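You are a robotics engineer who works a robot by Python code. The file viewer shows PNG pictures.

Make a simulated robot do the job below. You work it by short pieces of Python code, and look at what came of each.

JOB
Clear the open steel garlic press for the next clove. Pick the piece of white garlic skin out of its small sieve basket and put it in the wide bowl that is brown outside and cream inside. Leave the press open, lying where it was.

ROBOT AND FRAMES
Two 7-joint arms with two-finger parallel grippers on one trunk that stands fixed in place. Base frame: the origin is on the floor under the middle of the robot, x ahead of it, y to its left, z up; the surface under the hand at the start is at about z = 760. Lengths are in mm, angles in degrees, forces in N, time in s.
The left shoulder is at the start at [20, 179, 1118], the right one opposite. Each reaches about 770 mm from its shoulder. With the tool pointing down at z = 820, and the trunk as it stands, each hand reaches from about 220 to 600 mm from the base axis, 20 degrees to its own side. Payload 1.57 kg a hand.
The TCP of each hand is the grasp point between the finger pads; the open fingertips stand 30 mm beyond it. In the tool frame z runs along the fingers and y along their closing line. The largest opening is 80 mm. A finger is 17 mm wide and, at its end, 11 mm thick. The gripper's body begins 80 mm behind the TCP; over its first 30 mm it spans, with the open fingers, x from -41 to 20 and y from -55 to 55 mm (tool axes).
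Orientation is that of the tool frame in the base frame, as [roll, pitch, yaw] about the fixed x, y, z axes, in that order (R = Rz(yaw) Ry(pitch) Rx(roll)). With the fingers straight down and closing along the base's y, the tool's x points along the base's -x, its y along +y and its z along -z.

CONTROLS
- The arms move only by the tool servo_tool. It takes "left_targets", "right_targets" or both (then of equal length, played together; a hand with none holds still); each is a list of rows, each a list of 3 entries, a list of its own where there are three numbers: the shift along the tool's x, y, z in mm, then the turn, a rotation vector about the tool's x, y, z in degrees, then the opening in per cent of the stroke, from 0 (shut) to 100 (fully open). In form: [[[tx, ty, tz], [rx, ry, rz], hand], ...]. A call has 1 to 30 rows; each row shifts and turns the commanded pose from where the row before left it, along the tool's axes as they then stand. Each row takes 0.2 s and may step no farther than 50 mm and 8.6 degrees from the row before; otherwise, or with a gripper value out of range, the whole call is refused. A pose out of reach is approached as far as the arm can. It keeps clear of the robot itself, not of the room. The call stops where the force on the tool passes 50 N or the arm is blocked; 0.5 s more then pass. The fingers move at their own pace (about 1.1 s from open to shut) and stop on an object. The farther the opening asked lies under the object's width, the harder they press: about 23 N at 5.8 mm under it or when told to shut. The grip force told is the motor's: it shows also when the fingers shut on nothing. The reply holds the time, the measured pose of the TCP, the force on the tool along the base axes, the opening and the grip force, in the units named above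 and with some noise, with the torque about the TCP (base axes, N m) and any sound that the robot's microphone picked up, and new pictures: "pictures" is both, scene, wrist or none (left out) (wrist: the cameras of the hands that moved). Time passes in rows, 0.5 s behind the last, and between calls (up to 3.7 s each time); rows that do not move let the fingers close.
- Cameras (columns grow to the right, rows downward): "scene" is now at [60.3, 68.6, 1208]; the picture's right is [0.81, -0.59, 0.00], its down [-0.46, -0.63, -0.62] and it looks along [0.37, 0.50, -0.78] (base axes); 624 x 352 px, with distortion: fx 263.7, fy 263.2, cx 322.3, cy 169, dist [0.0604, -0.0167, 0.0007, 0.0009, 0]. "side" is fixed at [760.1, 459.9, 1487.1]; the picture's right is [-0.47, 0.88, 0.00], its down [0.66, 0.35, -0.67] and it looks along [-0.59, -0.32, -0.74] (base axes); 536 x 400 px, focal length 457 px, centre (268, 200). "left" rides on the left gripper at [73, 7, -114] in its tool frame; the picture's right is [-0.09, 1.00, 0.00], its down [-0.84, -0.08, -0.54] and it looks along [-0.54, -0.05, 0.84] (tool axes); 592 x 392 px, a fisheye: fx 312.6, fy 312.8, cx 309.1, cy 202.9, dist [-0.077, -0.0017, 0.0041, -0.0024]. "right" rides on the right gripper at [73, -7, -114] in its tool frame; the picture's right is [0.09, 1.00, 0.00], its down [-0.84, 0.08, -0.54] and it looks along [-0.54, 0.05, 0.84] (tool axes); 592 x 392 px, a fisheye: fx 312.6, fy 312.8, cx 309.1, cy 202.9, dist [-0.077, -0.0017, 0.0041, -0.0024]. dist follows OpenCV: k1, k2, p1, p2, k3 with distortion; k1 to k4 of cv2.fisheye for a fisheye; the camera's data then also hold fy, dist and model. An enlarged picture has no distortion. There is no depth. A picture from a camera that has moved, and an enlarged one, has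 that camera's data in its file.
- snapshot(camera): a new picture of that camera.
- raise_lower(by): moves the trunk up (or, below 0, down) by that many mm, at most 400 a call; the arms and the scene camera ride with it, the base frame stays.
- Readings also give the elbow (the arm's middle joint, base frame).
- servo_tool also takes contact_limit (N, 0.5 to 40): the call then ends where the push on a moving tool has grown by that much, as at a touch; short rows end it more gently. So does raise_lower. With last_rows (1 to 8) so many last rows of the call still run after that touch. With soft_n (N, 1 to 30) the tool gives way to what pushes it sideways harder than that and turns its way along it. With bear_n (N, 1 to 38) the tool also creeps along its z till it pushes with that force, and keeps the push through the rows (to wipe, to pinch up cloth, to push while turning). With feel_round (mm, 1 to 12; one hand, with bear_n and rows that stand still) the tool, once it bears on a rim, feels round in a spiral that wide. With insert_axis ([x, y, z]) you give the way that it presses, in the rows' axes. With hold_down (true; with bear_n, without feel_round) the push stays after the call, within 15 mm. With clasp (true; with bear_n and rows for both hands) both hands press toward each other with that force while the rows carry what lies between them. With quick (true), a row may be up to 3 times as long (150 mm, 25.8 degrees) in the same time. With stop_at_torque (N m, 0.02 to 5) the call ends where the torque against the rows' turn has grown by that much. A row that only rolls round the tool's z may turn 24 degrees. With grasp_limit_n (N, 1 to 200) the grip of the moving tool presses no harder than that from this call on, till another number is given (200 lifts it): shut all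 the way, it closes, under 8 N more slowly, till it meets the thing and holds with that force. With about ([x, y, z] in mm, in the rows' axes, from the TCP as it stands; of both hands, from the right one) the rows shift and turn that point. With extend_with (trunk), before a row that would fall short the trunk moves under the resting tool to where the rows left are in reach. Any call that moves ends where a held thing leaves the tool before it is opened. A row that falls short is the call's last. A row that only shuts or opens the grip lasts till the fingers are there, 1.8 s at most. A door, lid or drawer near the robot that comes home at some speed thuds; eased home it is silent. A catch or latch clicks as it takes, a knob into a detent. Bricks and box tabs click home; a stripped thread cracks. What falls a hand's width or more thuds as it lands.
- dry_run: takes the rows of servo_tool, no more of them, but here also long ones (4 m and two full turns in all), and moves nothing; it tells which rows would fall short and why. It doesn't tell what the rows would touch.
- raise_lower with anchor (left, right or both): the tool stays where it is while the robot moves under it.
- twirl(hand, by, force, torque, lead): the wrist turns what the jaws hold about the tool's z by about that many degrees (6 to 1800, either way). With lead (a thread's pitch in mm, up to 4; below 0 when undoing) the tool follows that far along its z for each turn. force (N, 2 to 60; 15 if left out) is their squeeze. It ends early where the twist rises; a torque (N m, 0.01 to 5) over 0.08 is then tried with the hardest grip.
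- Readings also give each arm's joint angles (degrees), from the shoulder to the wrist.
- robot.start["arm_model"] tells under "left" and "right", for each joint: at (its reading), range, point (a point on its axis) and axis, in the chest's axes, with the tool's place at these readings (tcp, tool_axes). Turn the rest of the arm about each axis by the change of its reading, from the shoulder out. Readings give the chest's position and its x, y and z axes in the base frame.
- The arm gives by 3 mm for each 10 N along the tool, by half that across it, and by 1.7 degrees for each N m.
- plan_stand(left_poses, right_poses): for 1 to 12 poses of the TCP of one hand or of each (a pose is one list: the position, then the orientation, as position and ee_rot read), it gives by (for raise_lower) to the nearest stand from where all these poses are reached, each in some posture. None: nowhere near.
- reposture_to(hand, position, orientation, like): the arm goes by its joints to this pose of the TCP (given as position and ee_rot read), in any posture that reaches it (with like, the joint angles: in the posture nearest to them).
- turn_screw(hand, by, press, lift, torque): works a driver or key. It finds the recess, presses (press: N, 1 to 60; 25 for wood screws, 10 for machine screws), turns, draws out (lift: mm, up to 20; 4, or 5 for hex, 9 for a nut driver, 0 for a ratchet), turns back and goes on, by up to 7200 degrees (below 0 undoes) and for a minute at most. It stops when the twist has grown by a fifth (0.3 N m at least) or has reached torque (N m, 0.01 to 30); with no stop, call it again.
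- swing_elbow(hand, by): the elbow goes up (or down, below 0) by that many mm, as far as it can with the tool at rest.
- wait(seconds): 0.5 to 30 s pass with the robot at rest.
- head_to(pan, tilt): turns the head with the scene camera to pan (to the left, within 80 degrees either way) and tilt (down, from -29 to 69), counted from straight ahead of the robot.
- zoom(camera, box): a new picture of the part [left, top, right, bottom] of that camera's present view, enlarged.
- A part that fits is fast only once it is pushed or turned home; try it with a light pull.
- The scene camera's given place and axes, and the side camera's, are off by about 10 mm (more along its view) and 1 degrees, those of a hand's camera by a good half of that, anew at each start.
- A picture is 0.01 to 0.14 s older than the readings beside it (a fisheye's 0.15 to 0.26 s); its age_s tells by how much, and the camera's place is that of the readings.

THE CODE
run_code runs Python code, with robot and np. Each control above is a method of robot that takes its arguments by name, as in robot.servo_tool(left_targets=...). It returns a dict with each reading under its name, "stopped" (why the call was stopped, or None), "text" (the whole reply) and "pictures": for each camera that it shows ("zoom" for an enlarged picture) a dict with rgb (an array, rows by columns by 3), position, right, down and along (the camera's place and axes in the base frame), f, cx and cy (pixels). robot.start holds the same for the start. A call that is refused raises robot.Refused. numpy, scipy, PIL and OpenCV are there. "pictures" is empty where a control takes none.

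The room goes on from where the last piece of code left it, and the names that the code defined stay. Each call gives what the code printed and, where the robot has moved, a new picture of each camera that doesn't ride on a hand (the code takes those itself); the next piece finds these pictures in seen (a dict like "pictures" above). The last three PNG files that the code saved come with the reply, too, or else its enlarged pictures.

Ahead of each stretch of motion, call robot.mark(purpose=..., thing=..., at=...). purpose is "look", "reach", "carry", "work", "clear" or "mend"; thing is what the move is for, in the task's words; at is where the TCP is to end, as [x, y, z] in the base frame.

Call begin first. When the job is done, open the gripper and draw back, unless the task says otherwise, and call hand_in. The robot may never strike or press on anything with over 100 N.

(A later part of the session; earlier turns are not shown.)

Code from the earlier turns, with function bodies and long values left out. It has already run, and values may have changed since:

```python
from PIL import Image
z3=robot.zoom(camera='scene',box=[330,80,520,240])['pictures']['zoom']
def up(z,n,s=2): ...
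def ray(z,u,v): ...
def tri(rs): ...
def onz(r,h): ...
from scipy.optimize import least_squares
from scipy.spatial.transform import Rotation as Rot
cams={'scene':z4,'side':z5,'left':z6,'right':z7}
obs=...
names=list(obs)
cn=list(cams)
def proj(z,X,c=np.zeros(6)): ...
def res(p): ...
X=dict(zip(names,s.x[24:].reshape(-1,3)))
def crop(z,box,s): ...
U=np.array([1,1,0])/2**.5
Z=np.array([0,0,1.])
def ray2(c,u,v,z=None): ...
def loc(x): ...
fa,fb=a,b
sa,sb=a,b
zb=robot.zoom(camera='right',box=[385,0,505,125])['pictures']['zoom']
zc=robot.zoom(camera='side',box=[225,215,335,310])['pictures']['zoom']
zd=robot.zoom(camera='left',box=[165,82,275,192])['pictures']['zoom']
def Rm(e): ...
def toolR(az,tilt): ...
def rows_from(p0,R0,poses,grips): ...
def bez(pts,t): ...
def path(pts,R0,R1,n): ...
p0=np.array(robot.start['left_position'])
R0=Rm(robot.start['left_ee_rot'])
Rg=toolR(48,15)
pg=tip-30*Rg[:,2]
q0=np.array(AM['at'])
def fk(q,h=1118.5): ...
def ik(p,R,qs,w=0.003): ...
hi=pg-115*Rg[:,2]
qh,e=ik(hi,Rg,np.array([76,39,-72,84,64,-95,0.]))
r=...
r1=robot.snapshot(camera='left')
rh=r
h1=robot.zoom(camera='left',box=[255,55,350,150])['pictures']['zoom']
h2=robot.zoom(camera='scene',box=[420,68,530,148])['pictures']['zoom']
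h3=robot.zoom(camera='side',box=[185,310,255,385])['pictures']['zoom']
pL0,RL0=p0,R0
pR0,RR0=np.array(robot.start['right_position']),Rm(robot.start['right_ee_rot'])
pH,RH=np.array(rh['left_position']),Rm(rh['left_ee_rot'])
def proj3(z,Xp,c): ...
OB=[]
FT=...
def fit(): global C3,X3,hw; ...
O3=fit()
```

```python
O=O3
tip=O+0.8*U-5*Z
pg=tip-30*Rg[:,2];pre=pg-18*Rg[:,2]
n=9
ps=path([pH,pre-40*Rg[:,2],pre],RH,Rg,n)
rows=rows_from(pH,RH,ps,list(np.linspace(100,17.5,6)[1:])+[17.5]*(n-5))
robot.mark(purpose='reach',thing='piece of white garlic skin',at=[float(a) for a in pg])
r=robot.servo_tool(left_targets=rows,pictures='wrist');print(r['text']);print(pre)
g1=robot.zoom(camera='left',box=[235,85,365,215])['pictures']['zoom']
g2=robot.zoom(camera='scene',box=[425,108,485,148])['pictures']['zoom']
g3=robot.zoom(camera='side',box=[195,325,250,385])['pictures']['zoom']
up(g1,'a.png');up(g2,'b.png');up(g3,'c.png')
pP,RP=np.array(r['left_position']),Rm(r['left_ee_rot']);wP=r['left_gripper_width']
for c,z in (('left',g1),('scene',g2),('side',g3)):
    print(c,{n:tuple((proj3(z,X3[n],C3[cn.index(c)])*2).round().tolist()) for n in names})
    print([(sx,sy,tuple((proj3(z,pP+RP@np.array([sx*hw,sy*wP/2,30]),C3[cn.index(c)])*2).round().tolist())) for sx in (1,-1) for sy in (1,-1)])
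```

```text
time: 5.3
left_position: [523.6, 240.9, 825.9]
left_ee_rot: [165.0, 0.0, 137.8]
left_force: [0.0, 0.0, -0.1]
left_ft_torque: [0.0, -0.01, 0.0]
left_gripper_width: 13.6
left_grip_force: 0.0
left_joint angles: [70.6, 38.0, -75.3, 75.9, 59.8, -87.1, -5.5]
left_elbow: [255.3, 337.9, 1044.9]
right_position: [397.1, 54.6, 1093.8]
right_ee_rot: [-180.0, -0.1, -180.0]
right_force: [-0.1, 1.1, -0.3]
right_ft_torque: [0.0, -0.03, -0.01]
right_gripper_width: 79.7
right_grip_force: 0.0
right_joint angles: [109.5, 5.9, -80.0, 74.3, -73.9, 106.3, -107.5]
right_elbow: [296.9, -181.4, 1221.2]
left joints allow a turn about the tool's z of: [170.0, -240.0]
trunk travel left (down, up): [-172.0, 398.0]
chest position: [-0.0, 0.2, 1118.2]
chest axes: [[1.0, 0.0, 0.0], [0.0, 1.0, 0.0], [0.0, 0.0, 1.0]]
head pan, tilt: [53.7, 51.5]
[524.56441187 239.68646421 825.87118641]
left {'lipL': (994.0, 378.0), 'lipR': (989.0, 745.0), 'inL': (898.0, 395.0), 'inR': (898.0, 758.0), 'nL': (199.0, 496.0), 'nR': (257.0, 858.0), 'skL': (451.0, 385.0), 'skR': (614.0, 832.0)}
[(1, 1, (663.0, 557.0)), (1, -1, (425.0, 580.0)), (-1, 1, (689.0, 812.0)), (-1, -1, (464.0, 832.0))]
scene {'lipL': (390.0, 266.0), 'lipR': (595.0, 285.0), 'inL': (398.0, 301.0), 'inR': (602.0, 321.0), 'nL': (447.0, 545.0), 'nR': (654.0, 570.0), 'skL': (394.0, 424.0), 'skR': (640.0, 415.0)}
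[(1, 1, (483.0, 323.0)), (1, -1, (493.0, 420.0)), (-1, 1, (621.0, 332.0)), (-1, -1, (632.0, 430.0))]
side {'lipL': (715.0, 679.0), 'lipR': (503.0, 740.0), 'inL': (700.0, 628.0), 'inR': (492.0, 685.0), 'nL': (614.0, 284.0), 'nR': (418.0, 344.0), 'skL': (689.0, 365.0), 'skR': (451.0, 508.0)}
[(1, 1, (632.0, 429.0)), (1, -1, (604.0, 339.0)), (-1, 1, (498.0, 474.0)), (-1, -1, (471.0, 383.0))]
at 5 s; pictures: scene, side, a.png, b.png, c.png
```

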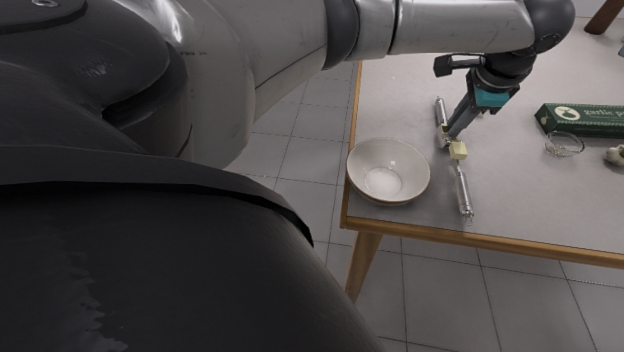

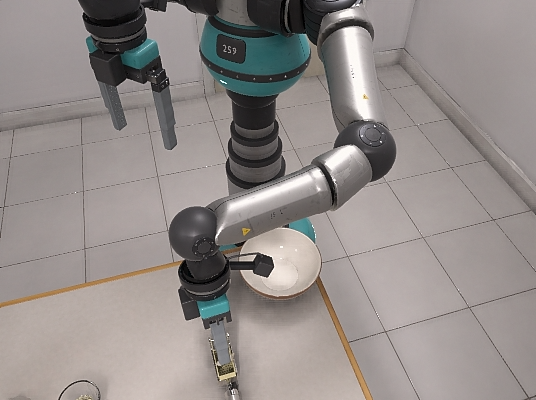

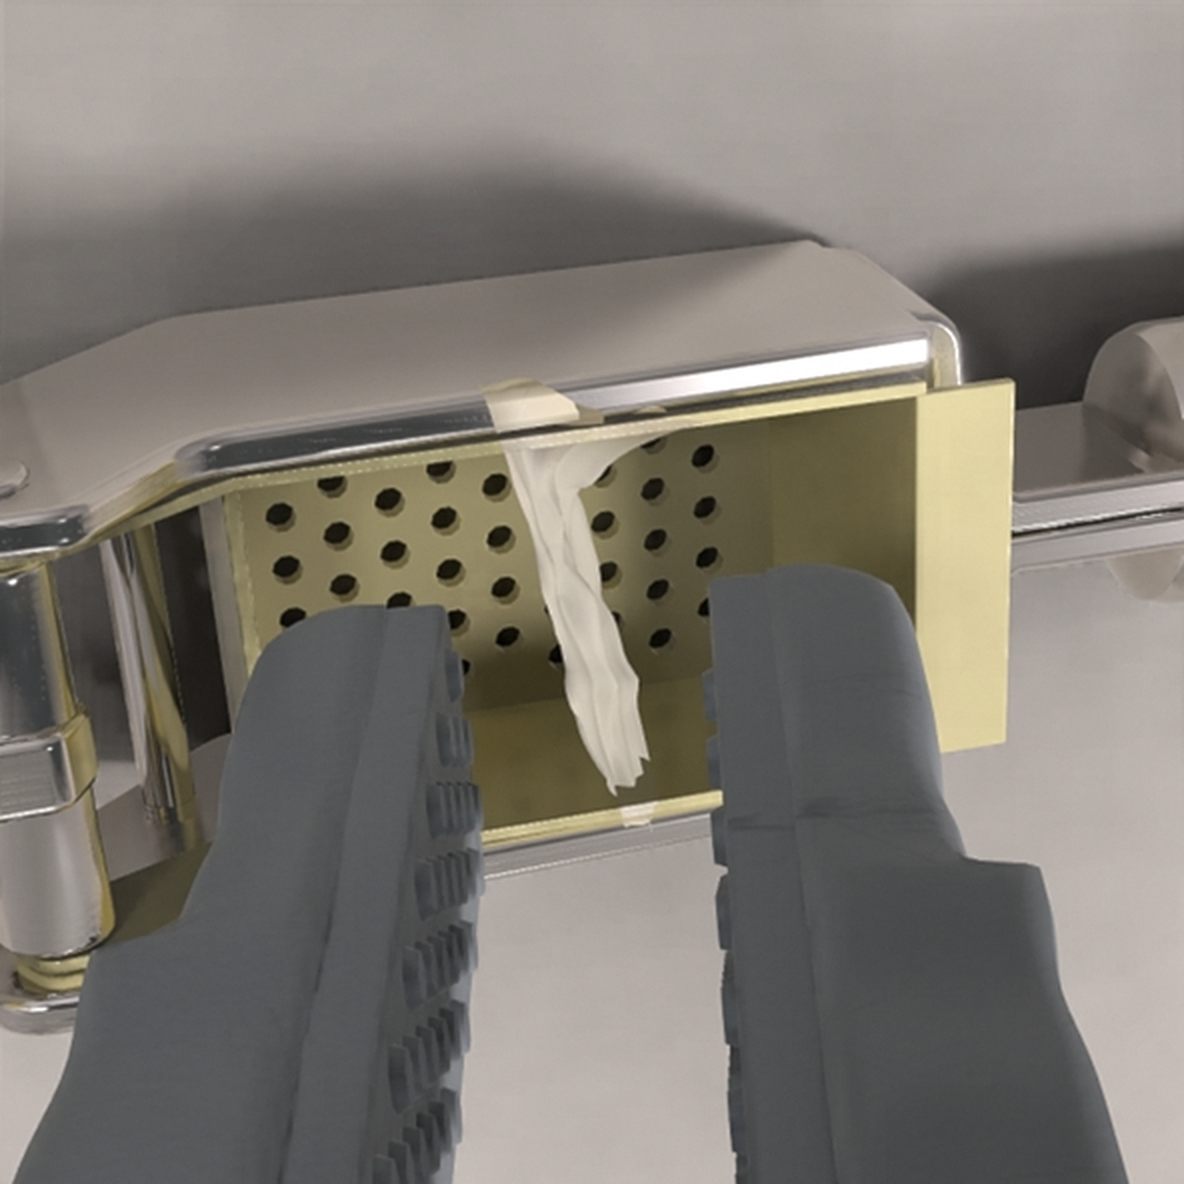

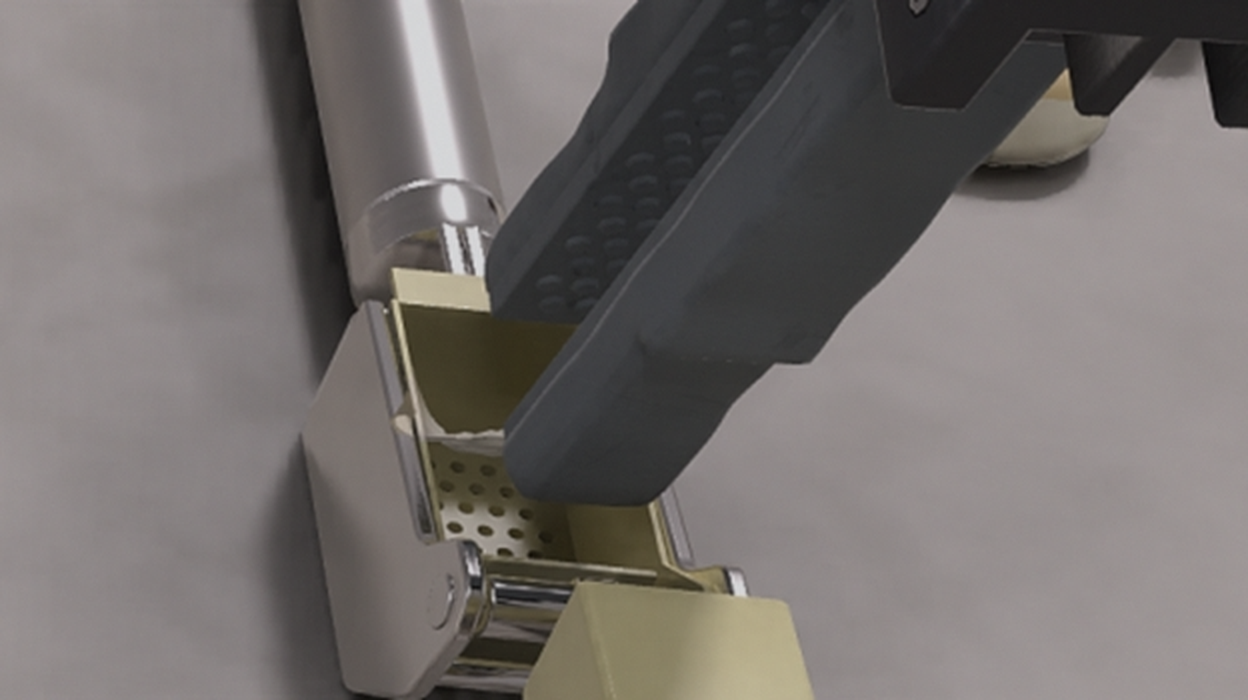

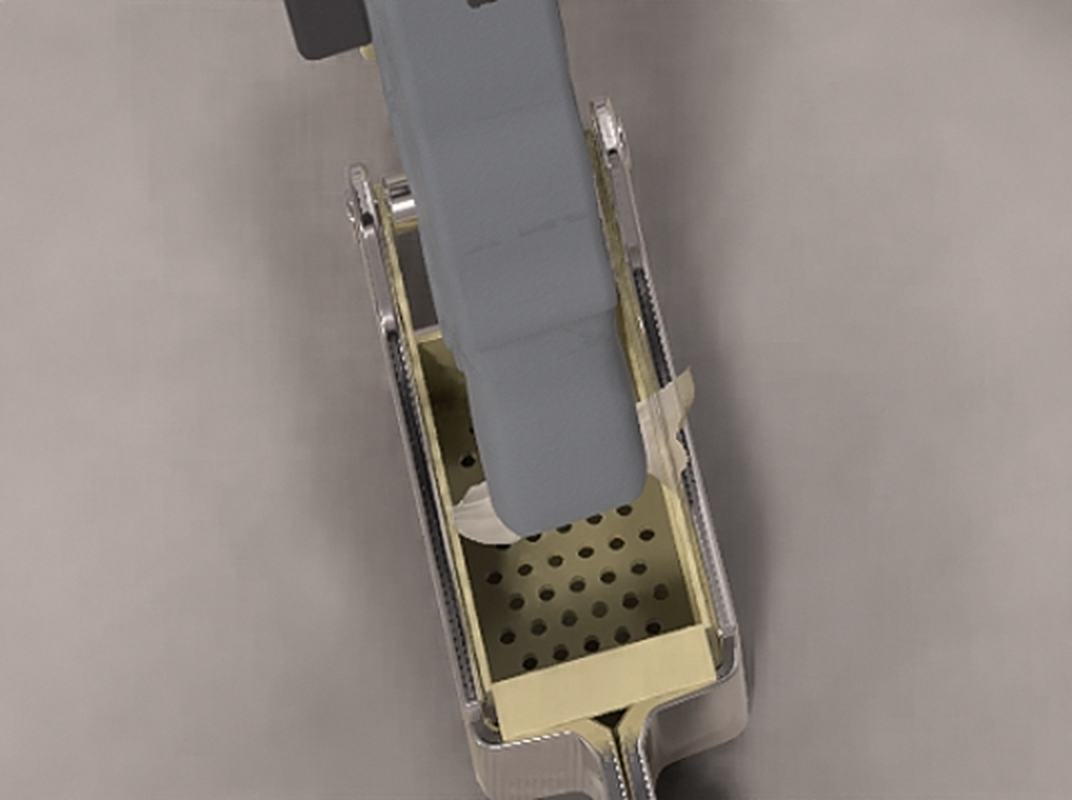

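```python
robot.mark(purpose='reach',thing='piece of white garlic skin',at=[float(a) for a in pg])
r=robot.servo_tool(left_targets=[[[-0.2,0.2,4.5],[0,0,0],17.5],[[-0.1,0.1,5],[0,0,0],17.5],[[0,0,5],[0,0,0],17.5],[[0,0,3.5],[0,0,0],17.5]],contact_limit=3)
print(r['stopped'],r['left_position'],r['left_force'],r['left_gripper_width'])
k0=robot.zoom(camera='left',box=[235,85,365,215])['pictures']['zoom']
if r['stopped'] is None:
    r=robot.servo_tool(left_targets=[[[0,0,0],[0,0,0],0]],grasp_limit_n=7);print(r['text'])
k1=robot.zoom(camera='left',box=[235,85,365,215])['pictures']['zoom']
k2=robot.zoom(camera='scene',box=[425,108,485,148])['pictures']['zoom']
k3=robot.zoom(camera='side',box=[195,325,250,385])['pictures']['zoom']
Image.fromarray(np.hstack([k0['rgb'],k1['rgb']])).save('a.png');up(k2,'b.png');up(k3,'c.png')
```

```text
None [527.0, 243.6, 810.4] [0.6, 0.0, 0.1] 13.6
time: 7.5
left_position: [527.0, 243.9, 810.2]
left_ee_rot: [165.0, 0.0, 137.9]
left_force: [-0.1, 0.6, 1.2]
left_mean force: [-0.06, 0.25, 0.38]
left_ft_torque: [0.0, -0.01, 0.04]
left_gripper_width: 4.4
left_grip_force: 9.0
left_joint angles: [69.1, 37.2, -75.6, 73.4, 58.9, -84.8, -6.4]
left_elbow: [255.5, 334.4, 1037.2]
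right_position: [397.1, 54.6, 1093.9]
right_ee_rot: [-180.0, -0.1, -180.0]
right_force: [1.0, -0.2, 0.1]
right_mean force: [0.0, -0.07, 0.19]
right_ft_torque: [-0.02, -0.01, 0.0]
right_gripper_width: 79.7
right_grip_force: 0.1
right_joint angles: [109.5, 5.9, -80.0, 74.3, -73.9, 106.3, -107.5]
right_elbow: [296.9, -181.4, 1221.2]
left joints allow a turn about the tool's z of: [170.0, -240.0]
trunk travel left (down, up): [-172.0, 398.0]
chest position: [-0.0, 0.2, 1118.2]
chest axes: [[1.0, 0.0, 0.0], [0.0, 1.0, 0.0], [0.0, 0.0, 1.0]]
head pan, tilt: [53.7, 51.5]
at 8 s; pictures: scene, side, a.png, b.png, c.png
```

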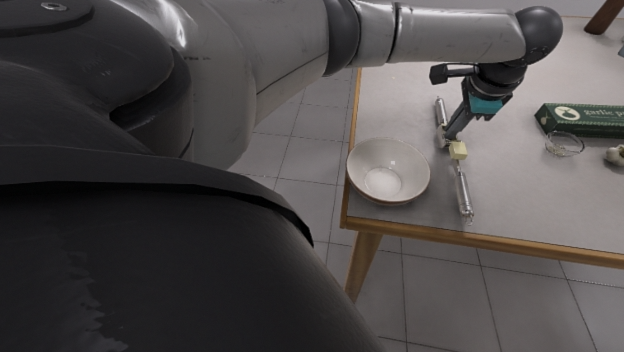

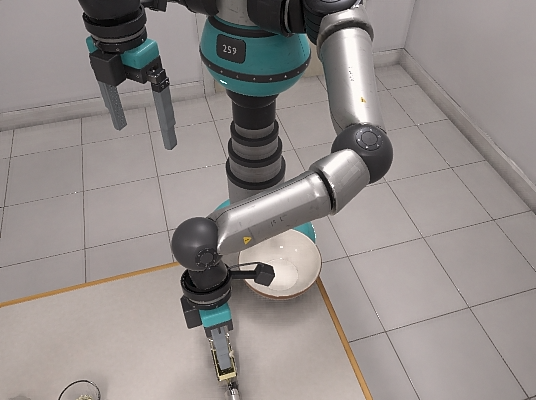

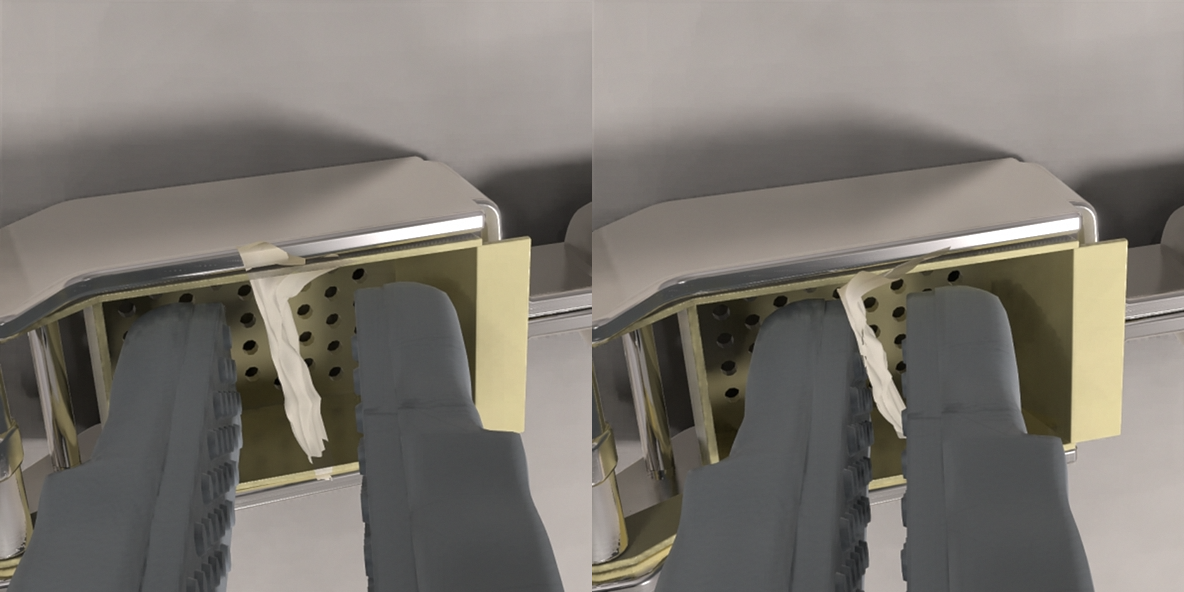

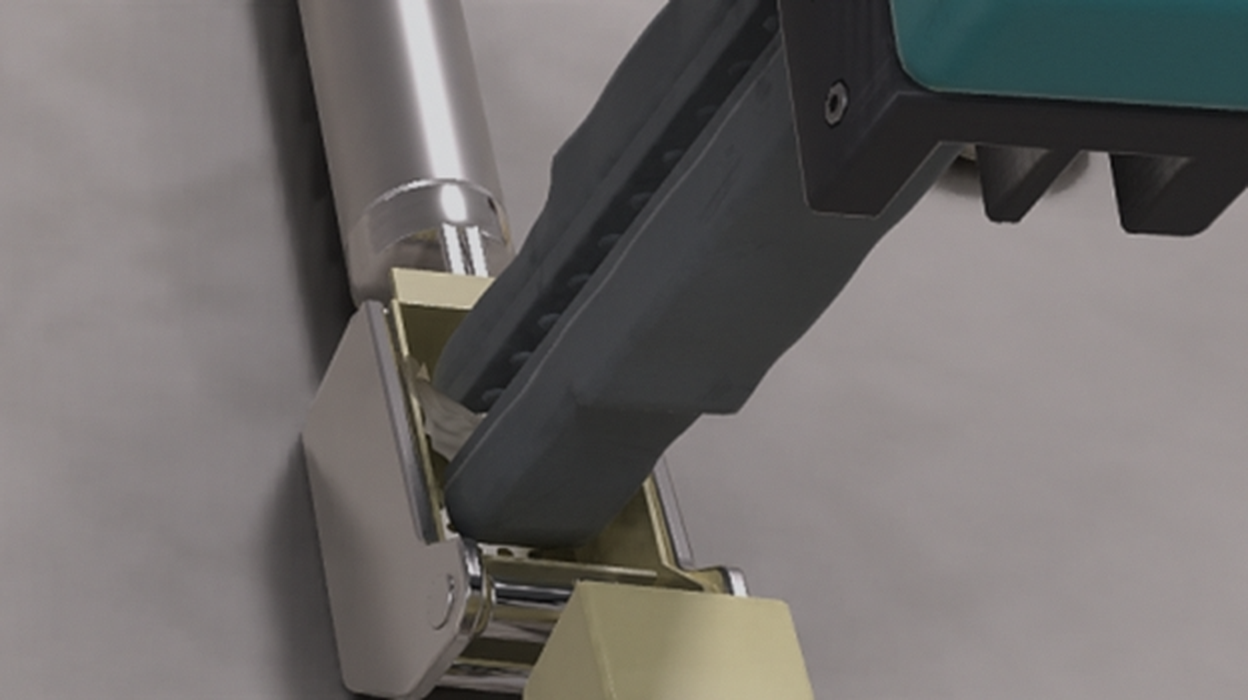

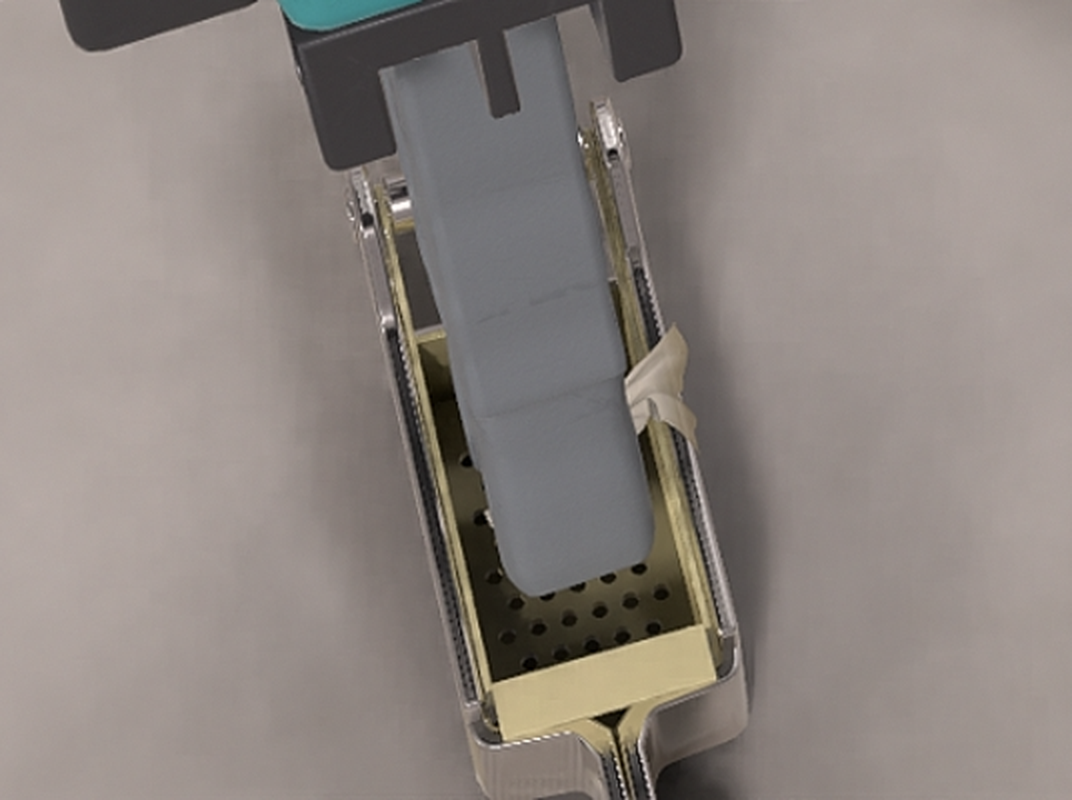

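```python
pC,RC=np.array(r['left_position']),Rm(r['left_ee_rot'])
bowl=X3['bowl'].copy();Rb=toolR(48,5)
pb=bowl+np.array([0,0,9.])-30*Rb[:,2]
robot.mark(purpose='carry',thing='piece of white garlic skin',at=[float(a) for a in pb])
pU=pC-55*RC[:,2]
ps=path([pC,pC-15*RC[:,2],pU],RC,RC,7)
r=robot.servo_tool(left_targets=rows_from(pC,RC,ps,[0]*7));print(r['text'])
k1=robot.zoom(camera='left',box=[235,70,365,200])['pictures']['zoom']
k2=robot.zoom(camera='scene',box=[425,95,505,148])['pictures']['zoom']
k3=robot.zoom(camera='side',box=[190,315,255,385])['pictures']['zoom']
up(k1,'a.png');up(k2,'b.png');up(k3,'c.png')
# bowl rim as a circle
rim=[('side',zc,[(92,200),(444,200),(268,52),(260,343),(130,104),(400,110)]),('left',zd,[(89,285),(552,350),(290,103),(380,541),(150,148)]),('right',zb,[(62,420),(389,315),(270,189),(180,548)])]
def ray3(c,z,u,v):
    cc=C3[cn.index(c)];B=np.c_[z['right'],z['down'],z['along']]
    d=B@Rot.from_rotvec(np.radians(cc[3:])).apply([(u-z['cx'])/z['f'],(v-z['cy'])/z['f'],1]);return z['position']+B@cc[:3],d/np.linalg.norm(d)
def f(p):
    o=[]
    for c,z,l in rim:
        for uv in l:
            a,d=ray3(c,z,*uv);q=a+d*(p[2]-a[2])/d[2];o.append(np.linalg.norm(q[:2]-p[:2])-p[3])
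    return o
s=least_squares(f,[335,245,815,75]);print(s.x,s.fun.round(1))
```

```text
time: 9.2
left_position: [518.5, 233.5, 864.0]
left_ee_rot: [165.0, -0.1, 137.8]
left_force: [-0.6, 0.7, -0.4]
left_ft_torque: [0.01, 0.0, -0.02]
left_gripper_width: 4.4
left_grip_force: 8.7
left_joint angles: [73.3, 38.8, -73.3, 80.2, 61.2, -92.7, -4.0]
left_elbow: [257.0, 339.6, 1055.1]
right_position: [397.0, 54.5, 1093.9]
right_ee_rot: [-180.0, -0.1, -180.0]
right_force: [0.2, -0.2, 0.1]
right_ft_torque: [0.04, 0.0, 0.0]
right_gripper_width: 79.7
right_grip_force: 0.0
right_joint angles: [109.5, 5.9, -80.0, 74.3, -73.9, 106.3, -107.5]
right_elbow: [296.9, -181.4, 1221.2]
left joints allow a turn about the tool's z of: [170.0, -240.0]
trunk travel left (down, up): [-172.0, 398.0]
chest position: [-0.0, 0.1, 1118.2]
chest axes: [[1.0, 0.0, 0.0], [0.0, 1.0, 0.0001], [0.0, -0.0001, 1.0]]
head pan, tilt: [53.7, 51.5]
[338.78336649 245.24603616 813.93981542  74.44966203] [-0.9  0.5  0.2 -1.1  0.1 -1.8 -0.2  0.5  0.7  0.6  0.7  0.2 -0.1  0.
  0.7]
at 9 s; pictures: scene, side, a.png, b.png, c.png
```

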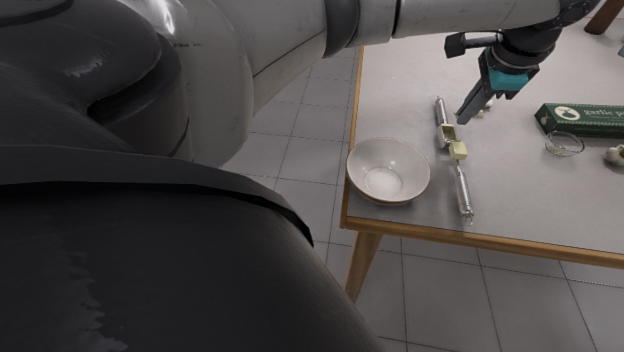

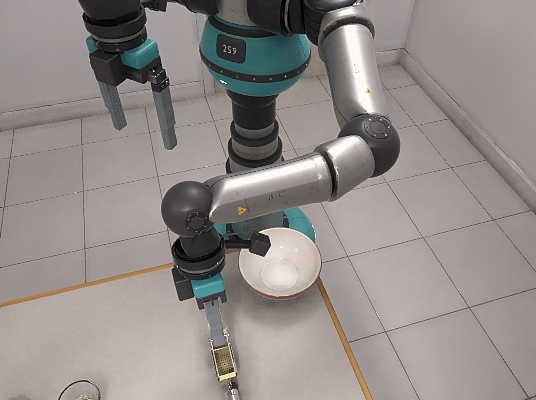

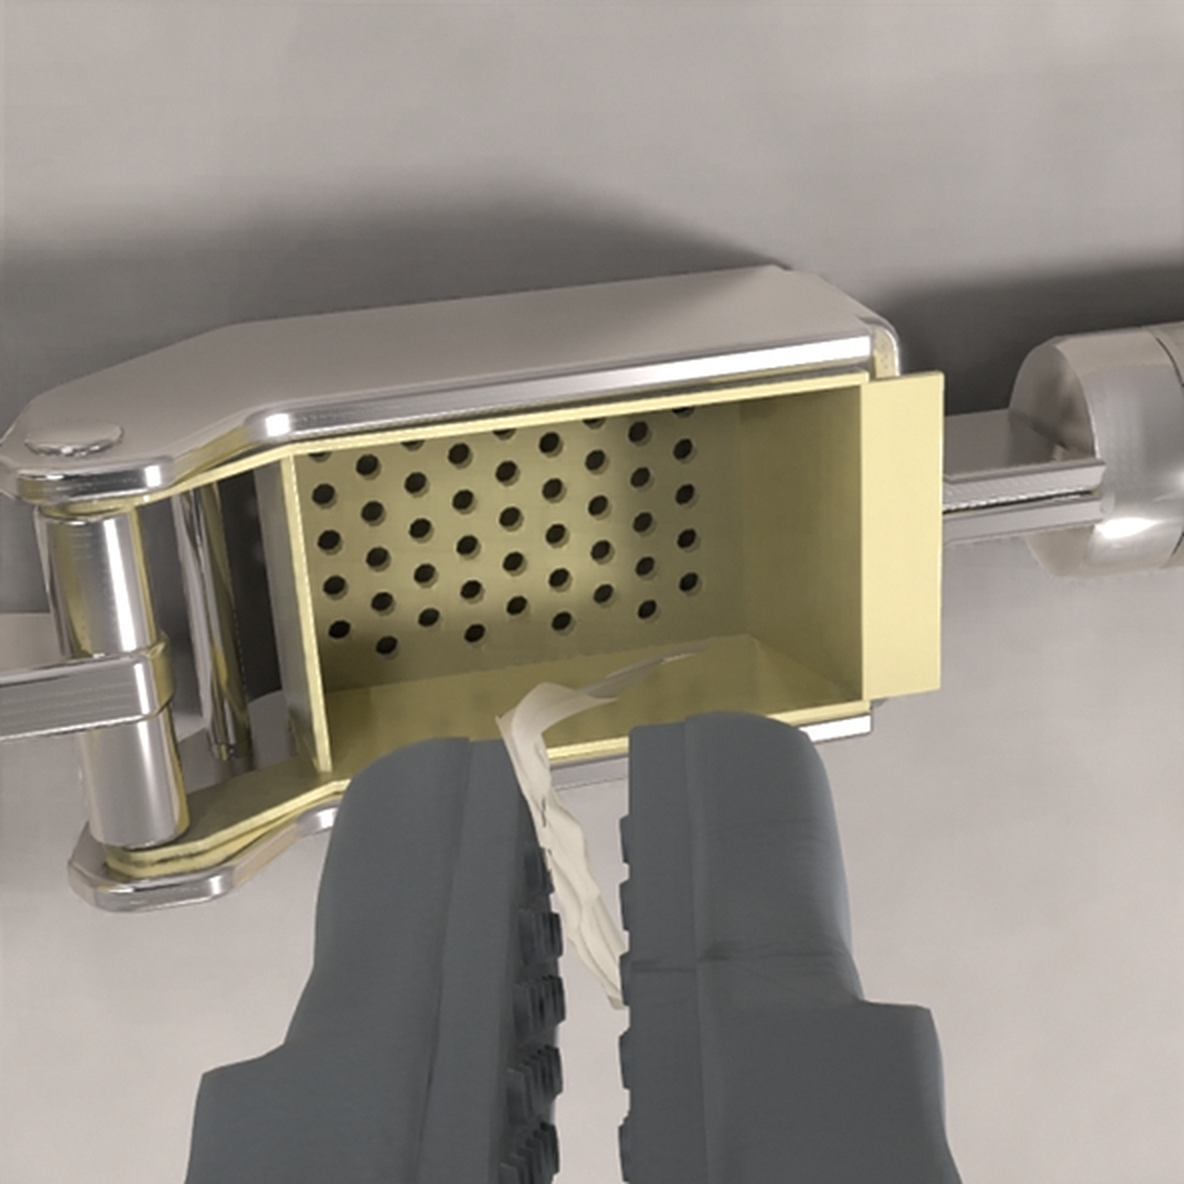

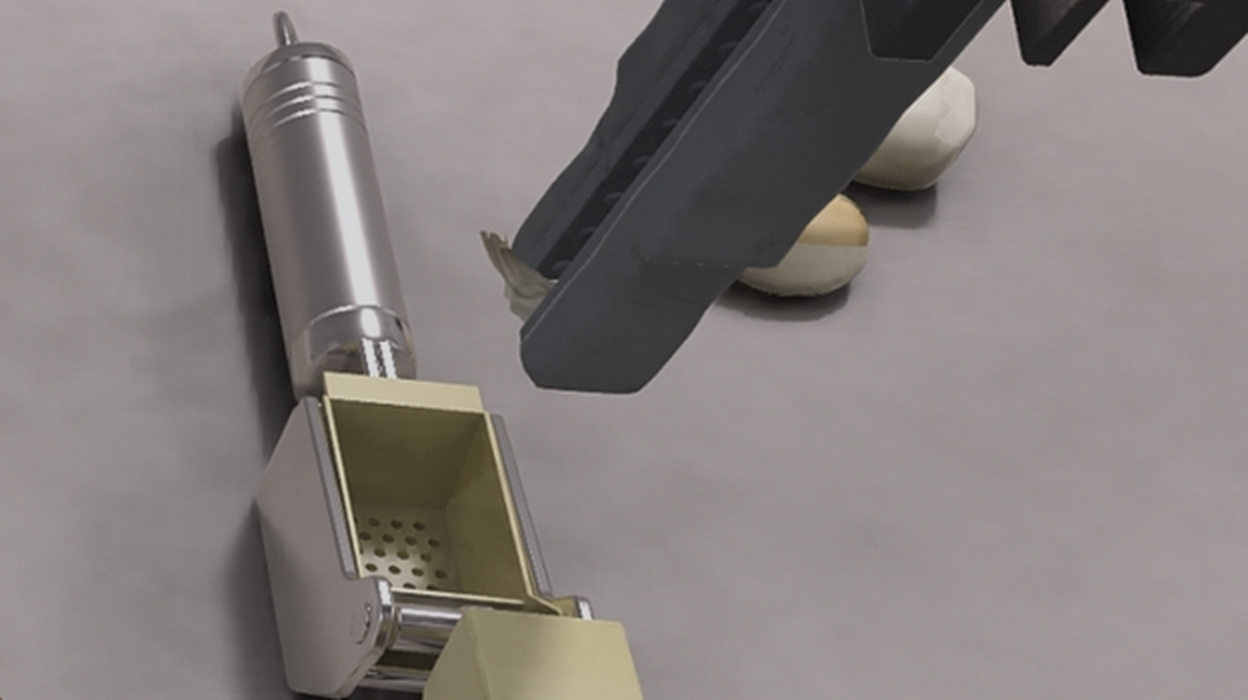

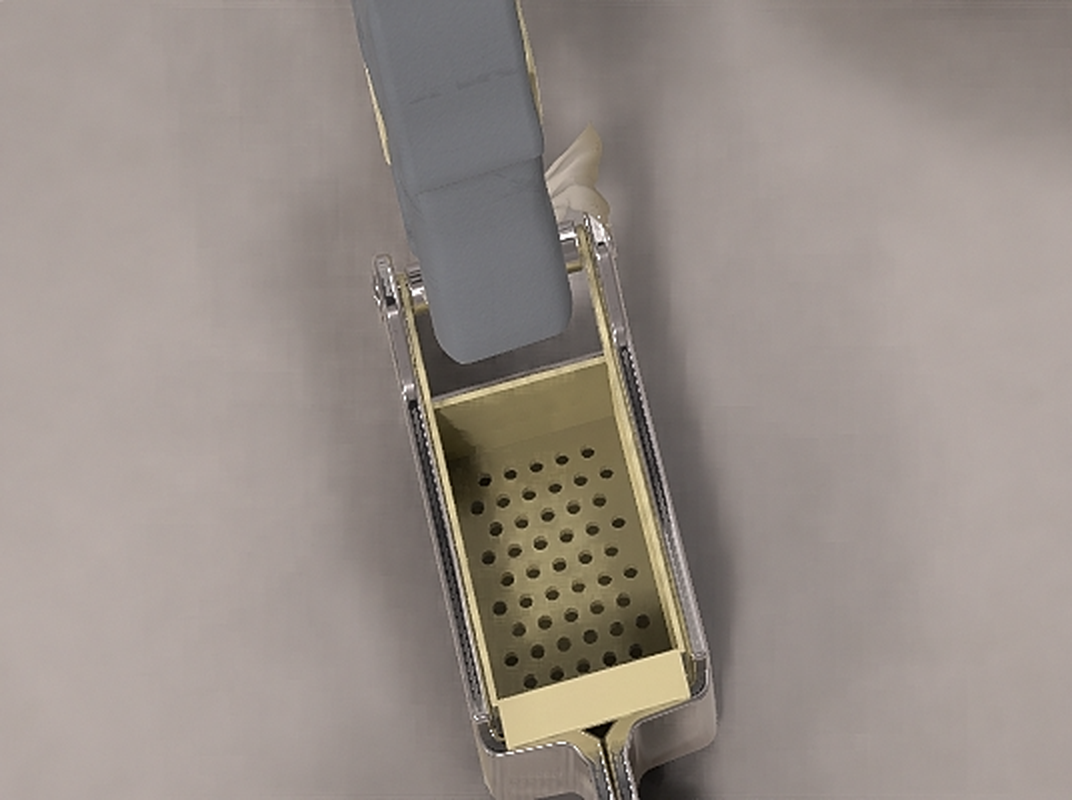

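```python
pU,RU=np.array(r['left_position']),Rm(r['left_ee_rot'])
Rb=toolR(48,2);pb=np.array([338.5,245.0,774.5])-30*Rb[:,2]
n=15
ps=path([pU,pU+np.array([-45,0,35]),pb+np.array([0,0,125]),pb],RU,Rb,n)
for q,S in ps:
    t=q+30*S[:,2];print(t.round(),round(np.linalg.norm(t[:2]-[338.5,245])))
rows=rows_from(pU,RU,ps,[0]*n)
t=robot.dry_run(left_targets=rows)['text'];print(t)
if 'every row' in t:
    robot.mark(purpose='carry',thing='piece of white garlic skin',at=[float(a) for a in pb])
    r=robot.servo_tool(left_targets=rows);print(r['text'])
    k1=robot.zoom(camera='left',box=[200,50,400,250])['pictures']['zoom']
    k2=robot.zoom(camera='scene',box=[340,135,440,210])['pictures']['zoom']
    k3=robot.zoom(camera='side',box=[235,225,325,305])['pictures']['zoom']
    up(k1,'a.png');up(k2,'b.png');up(k3,'c.png')
```

```text
[522. 239. 836.] 183
[516. 239. 840.] 178
[506. 239. 845.] 168
[492. 239. 852.] 154
[473. 240. 858.] 135
[451. 241. 863.] 112
[426. 242. 865.] 88
[402. 243. 863.] 64
[381. 244. 855.] 42
[363. 245. 843.] 25
[351. 245. 827.] 12
[343. 245. 809.] 5
[340. 245. 792.] 1
[339. 245. 779.] 0
[338. 245. 774.] 0
every row is in reach
time: 12.6
left_position: [338.7, 243.9, 804.1]
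left_ee_rot: [177.9, 0.2, 137.9]
left_force: [1.0, -0.3, -0.4]
left_ft_torque: [0.03, 0.02, 0.02]
left_gripper_width: 4.5
left_grip_force: 7.2
left_joint angles: [56.4, 65.3, -72.1, 118.8, 69.8, -85.4, 10.2]
left_elbow: [143.7, 432.7, 1044.1]
right_position: [397.1, 54.6, 1093.9]
right_ee_rot: [-180.0, -0.1, -180.0]
right_force: [-0.4, 0.1, -0.3]
right_ft_torque: [-0.03, -0.01, 0.0]
right_gripper_width: 79.7
right_grip_force: 0.1
right_joint angles: [109.5, 5.9, -80.0, 74.3, -73.9, 106.3, -107.5]
right_elbow: [296.9, -181.4, 1221.2]
left joints allow a turn about the tool's z of: [180.0, -160.0]
trunk travel left (down, up): [-172.0, 398.0]
chest position: [-0.0, 0.2, 1118.3]
chest axes: [[1.0, 0.0, 0.0], [0.0, 1.0, 0.0], [0.0, 0.0, 1.0]]
head pan, tilt: [53.7, 51.5]
at 13 s; pictures: scene, side, a.png, b.png, c.png
```

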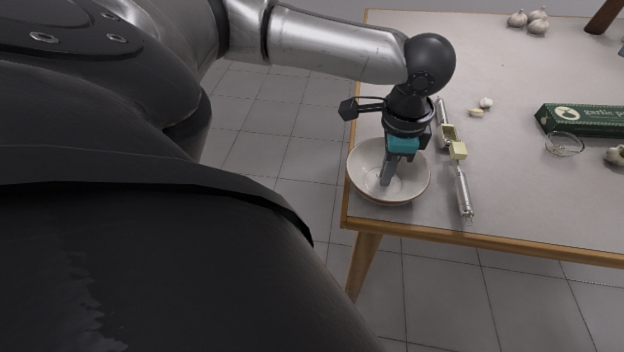

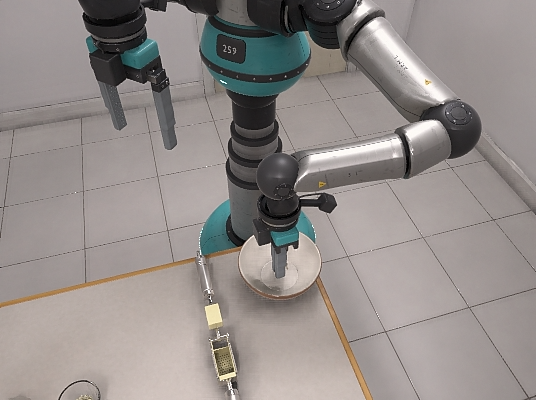

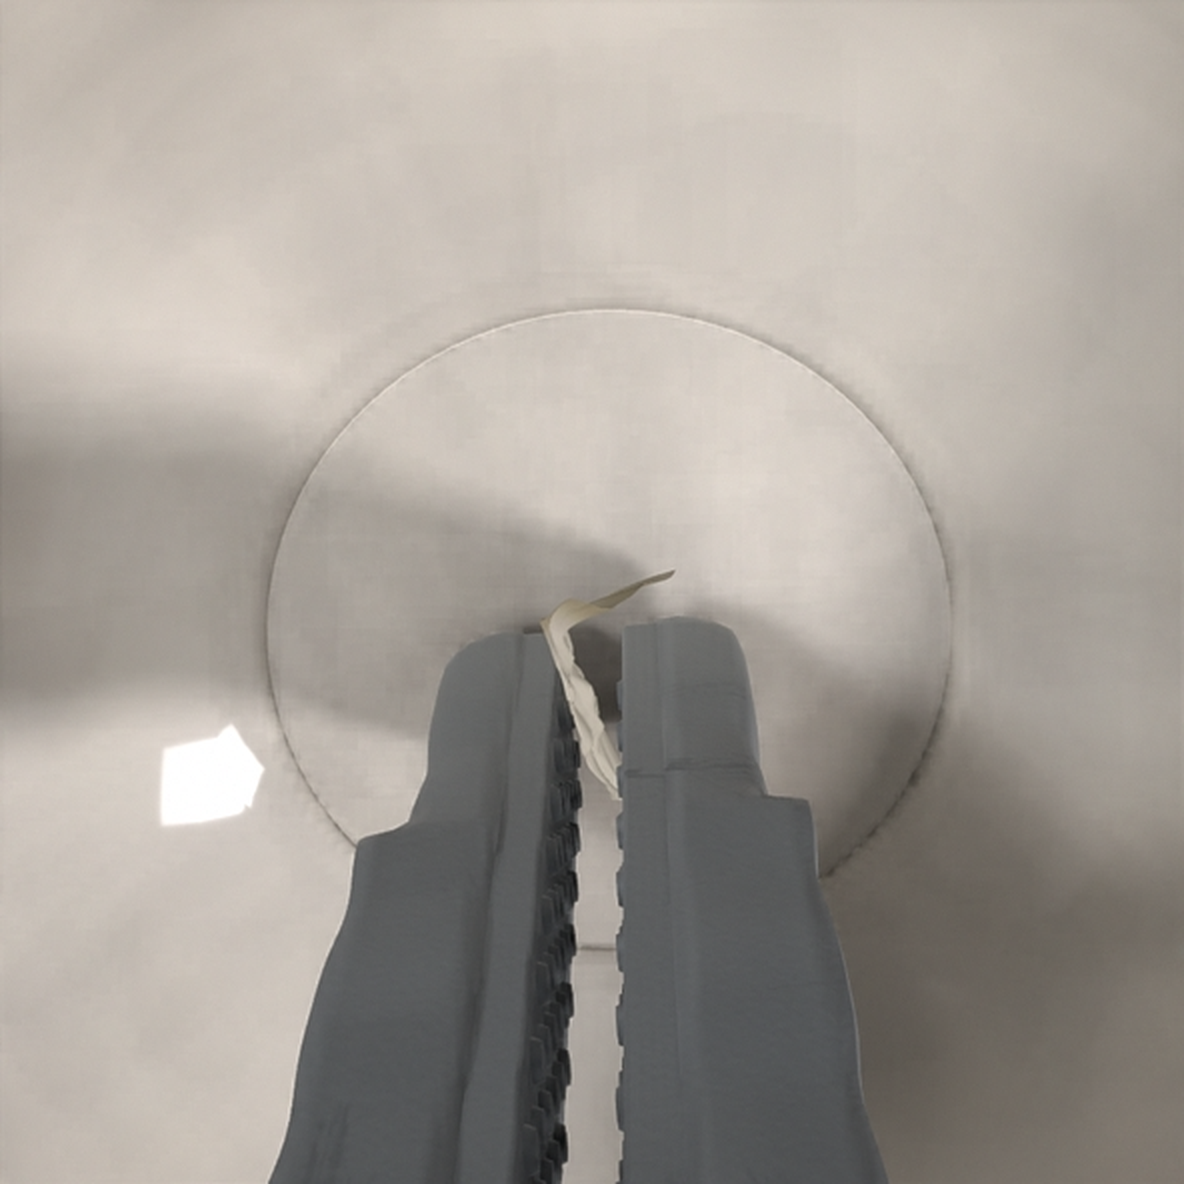

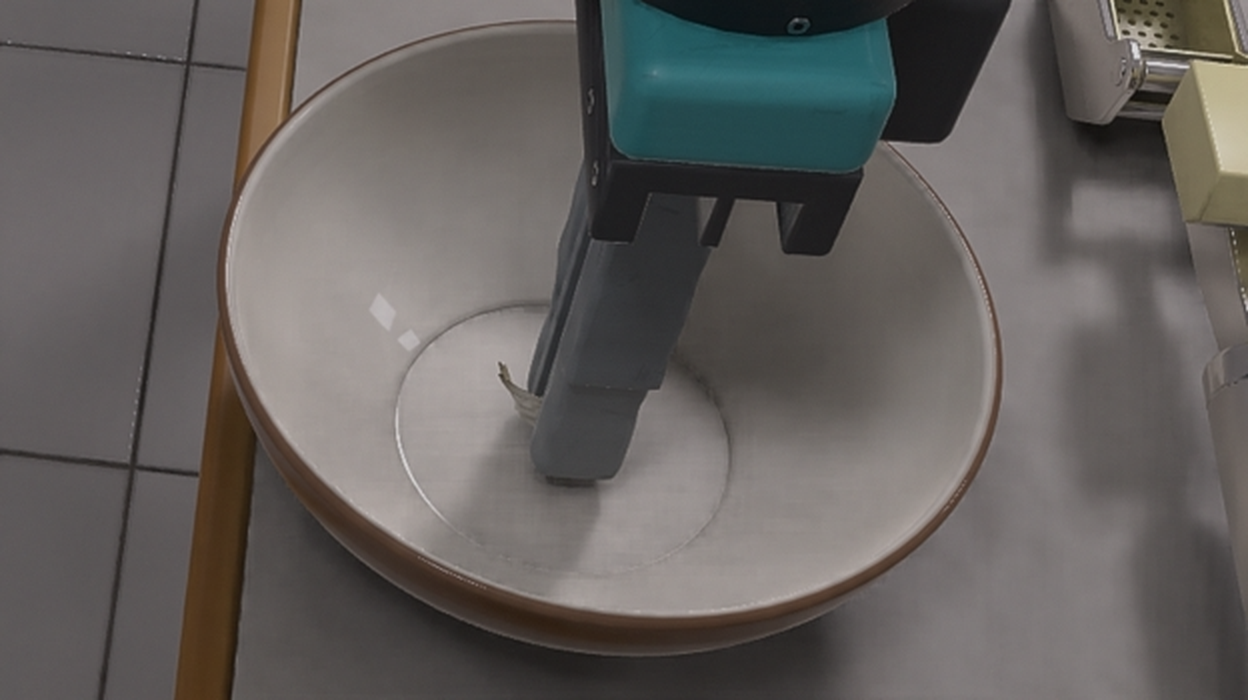

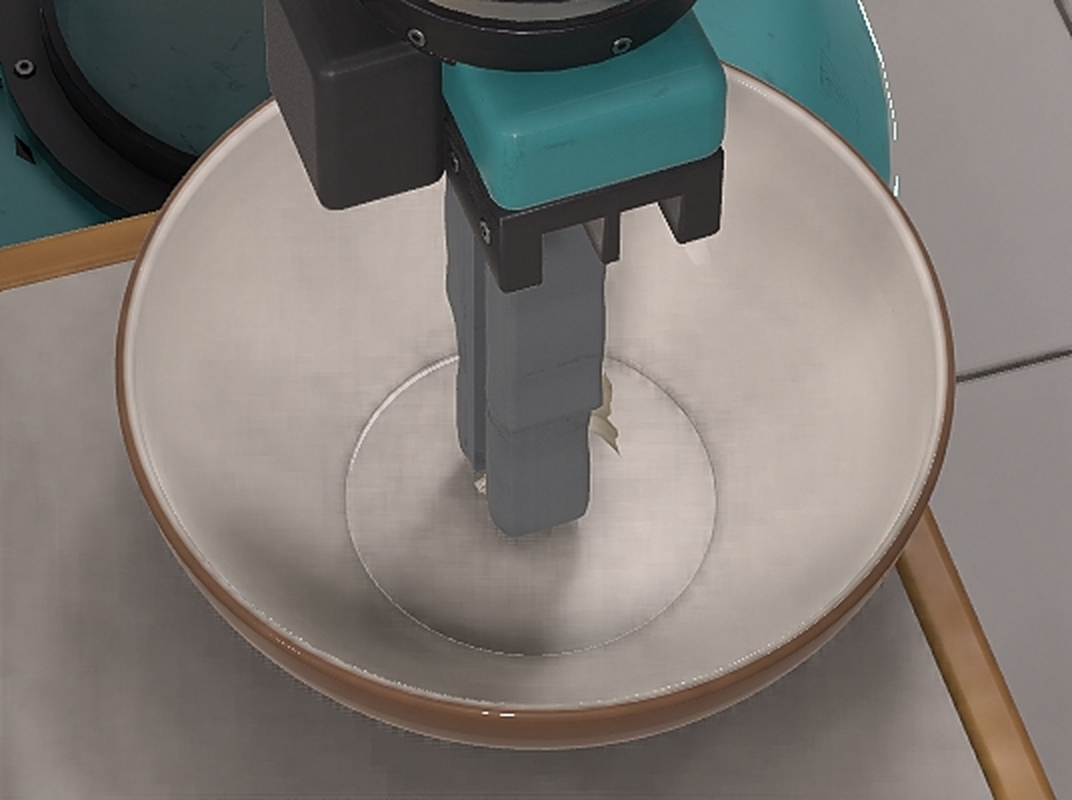

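```python
pB,RB=np.array(r['left_position']),Rm(r['left_ee_rot'])
pE=pB+np.array([0,0,150.])
ps=path([pB,pE],RB,RB,9)
rows=[[[0,0,0],[0,0,0],36]]+rows_from(pB,RB,ps,[36,36,40,55,75,100,100,100,100])
t=robot.dry_run(left_targets=rows)['text'];print(t)
if 'every row' in t:
    robot.mark(purpose='clear',thing='piece of white garlic skin',at=[float(a) for a in pE])
    r=robot.servo_tool(left_targets=rows);print(r['text'])
    k1=robot.zoom(camera='left',box=[220,10,380,170])['pictures']['zoom']
    k2=robot.zoom(camera='scene',box=[330,80,520,240])['pictures']['zoom']
    k3=robot.zoom(camera='side',box=[180,220,330,398])['pictures']['zoom']
    up(k1,'a.png');Image.fromarray(np.vstack([z3['rgb'],k2['rgb']])).save('b.png');up(k3,'c.png')
```

```text
every row is in reach
time: 15.4
left_position: [338.6, 242.3, 953.6]
left_ee_rot: [178.3, 0.1, 137.8]
left_force: [0.3, -0.6, 0.5]
left_ft_torque: [0.0, -0.01, -0.01]
left_gripper_width: 79.8
left_grip_force: 0.1
left_joint angles: [74.6, 65.6, -62.2, 121.5, 90.1, -105.3, 12.1]
left_elbow: [160.2, 432.1, 1093.0]
right_position: [397.1, 54.6, 1093.9]
right_ee_rot: [-180.0, -0.1, -180.0]
right_force: [0.2, 0.2, 1.1]
right_ft_torque: [0.03, -0.02, 0.0]
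right_gripper_width: 79.7
right_grip_force: 0.0
right_joint angles: [109.5, 5.9, -80.0, 74.3, -73.9, 106.3, -107.5]
right_elbow: [296.9, -181.4, 1221.2]
left joints allow a turn about the tool's z of: [180.0, -160.0]
trunk travel left (down, up): [-172.0, 398.0]
chest position: [-0.0, 0.2, 1118.7]
chest axes: [[1.0, 0.0, 0.0], [0.0, 1.0, 0.0], [0.0, 0.0, 1.0]]
head pan, tilt: [53.7, 51.5]
at 15 s; pictures: scene, side, a.png, b.png, c.png
```

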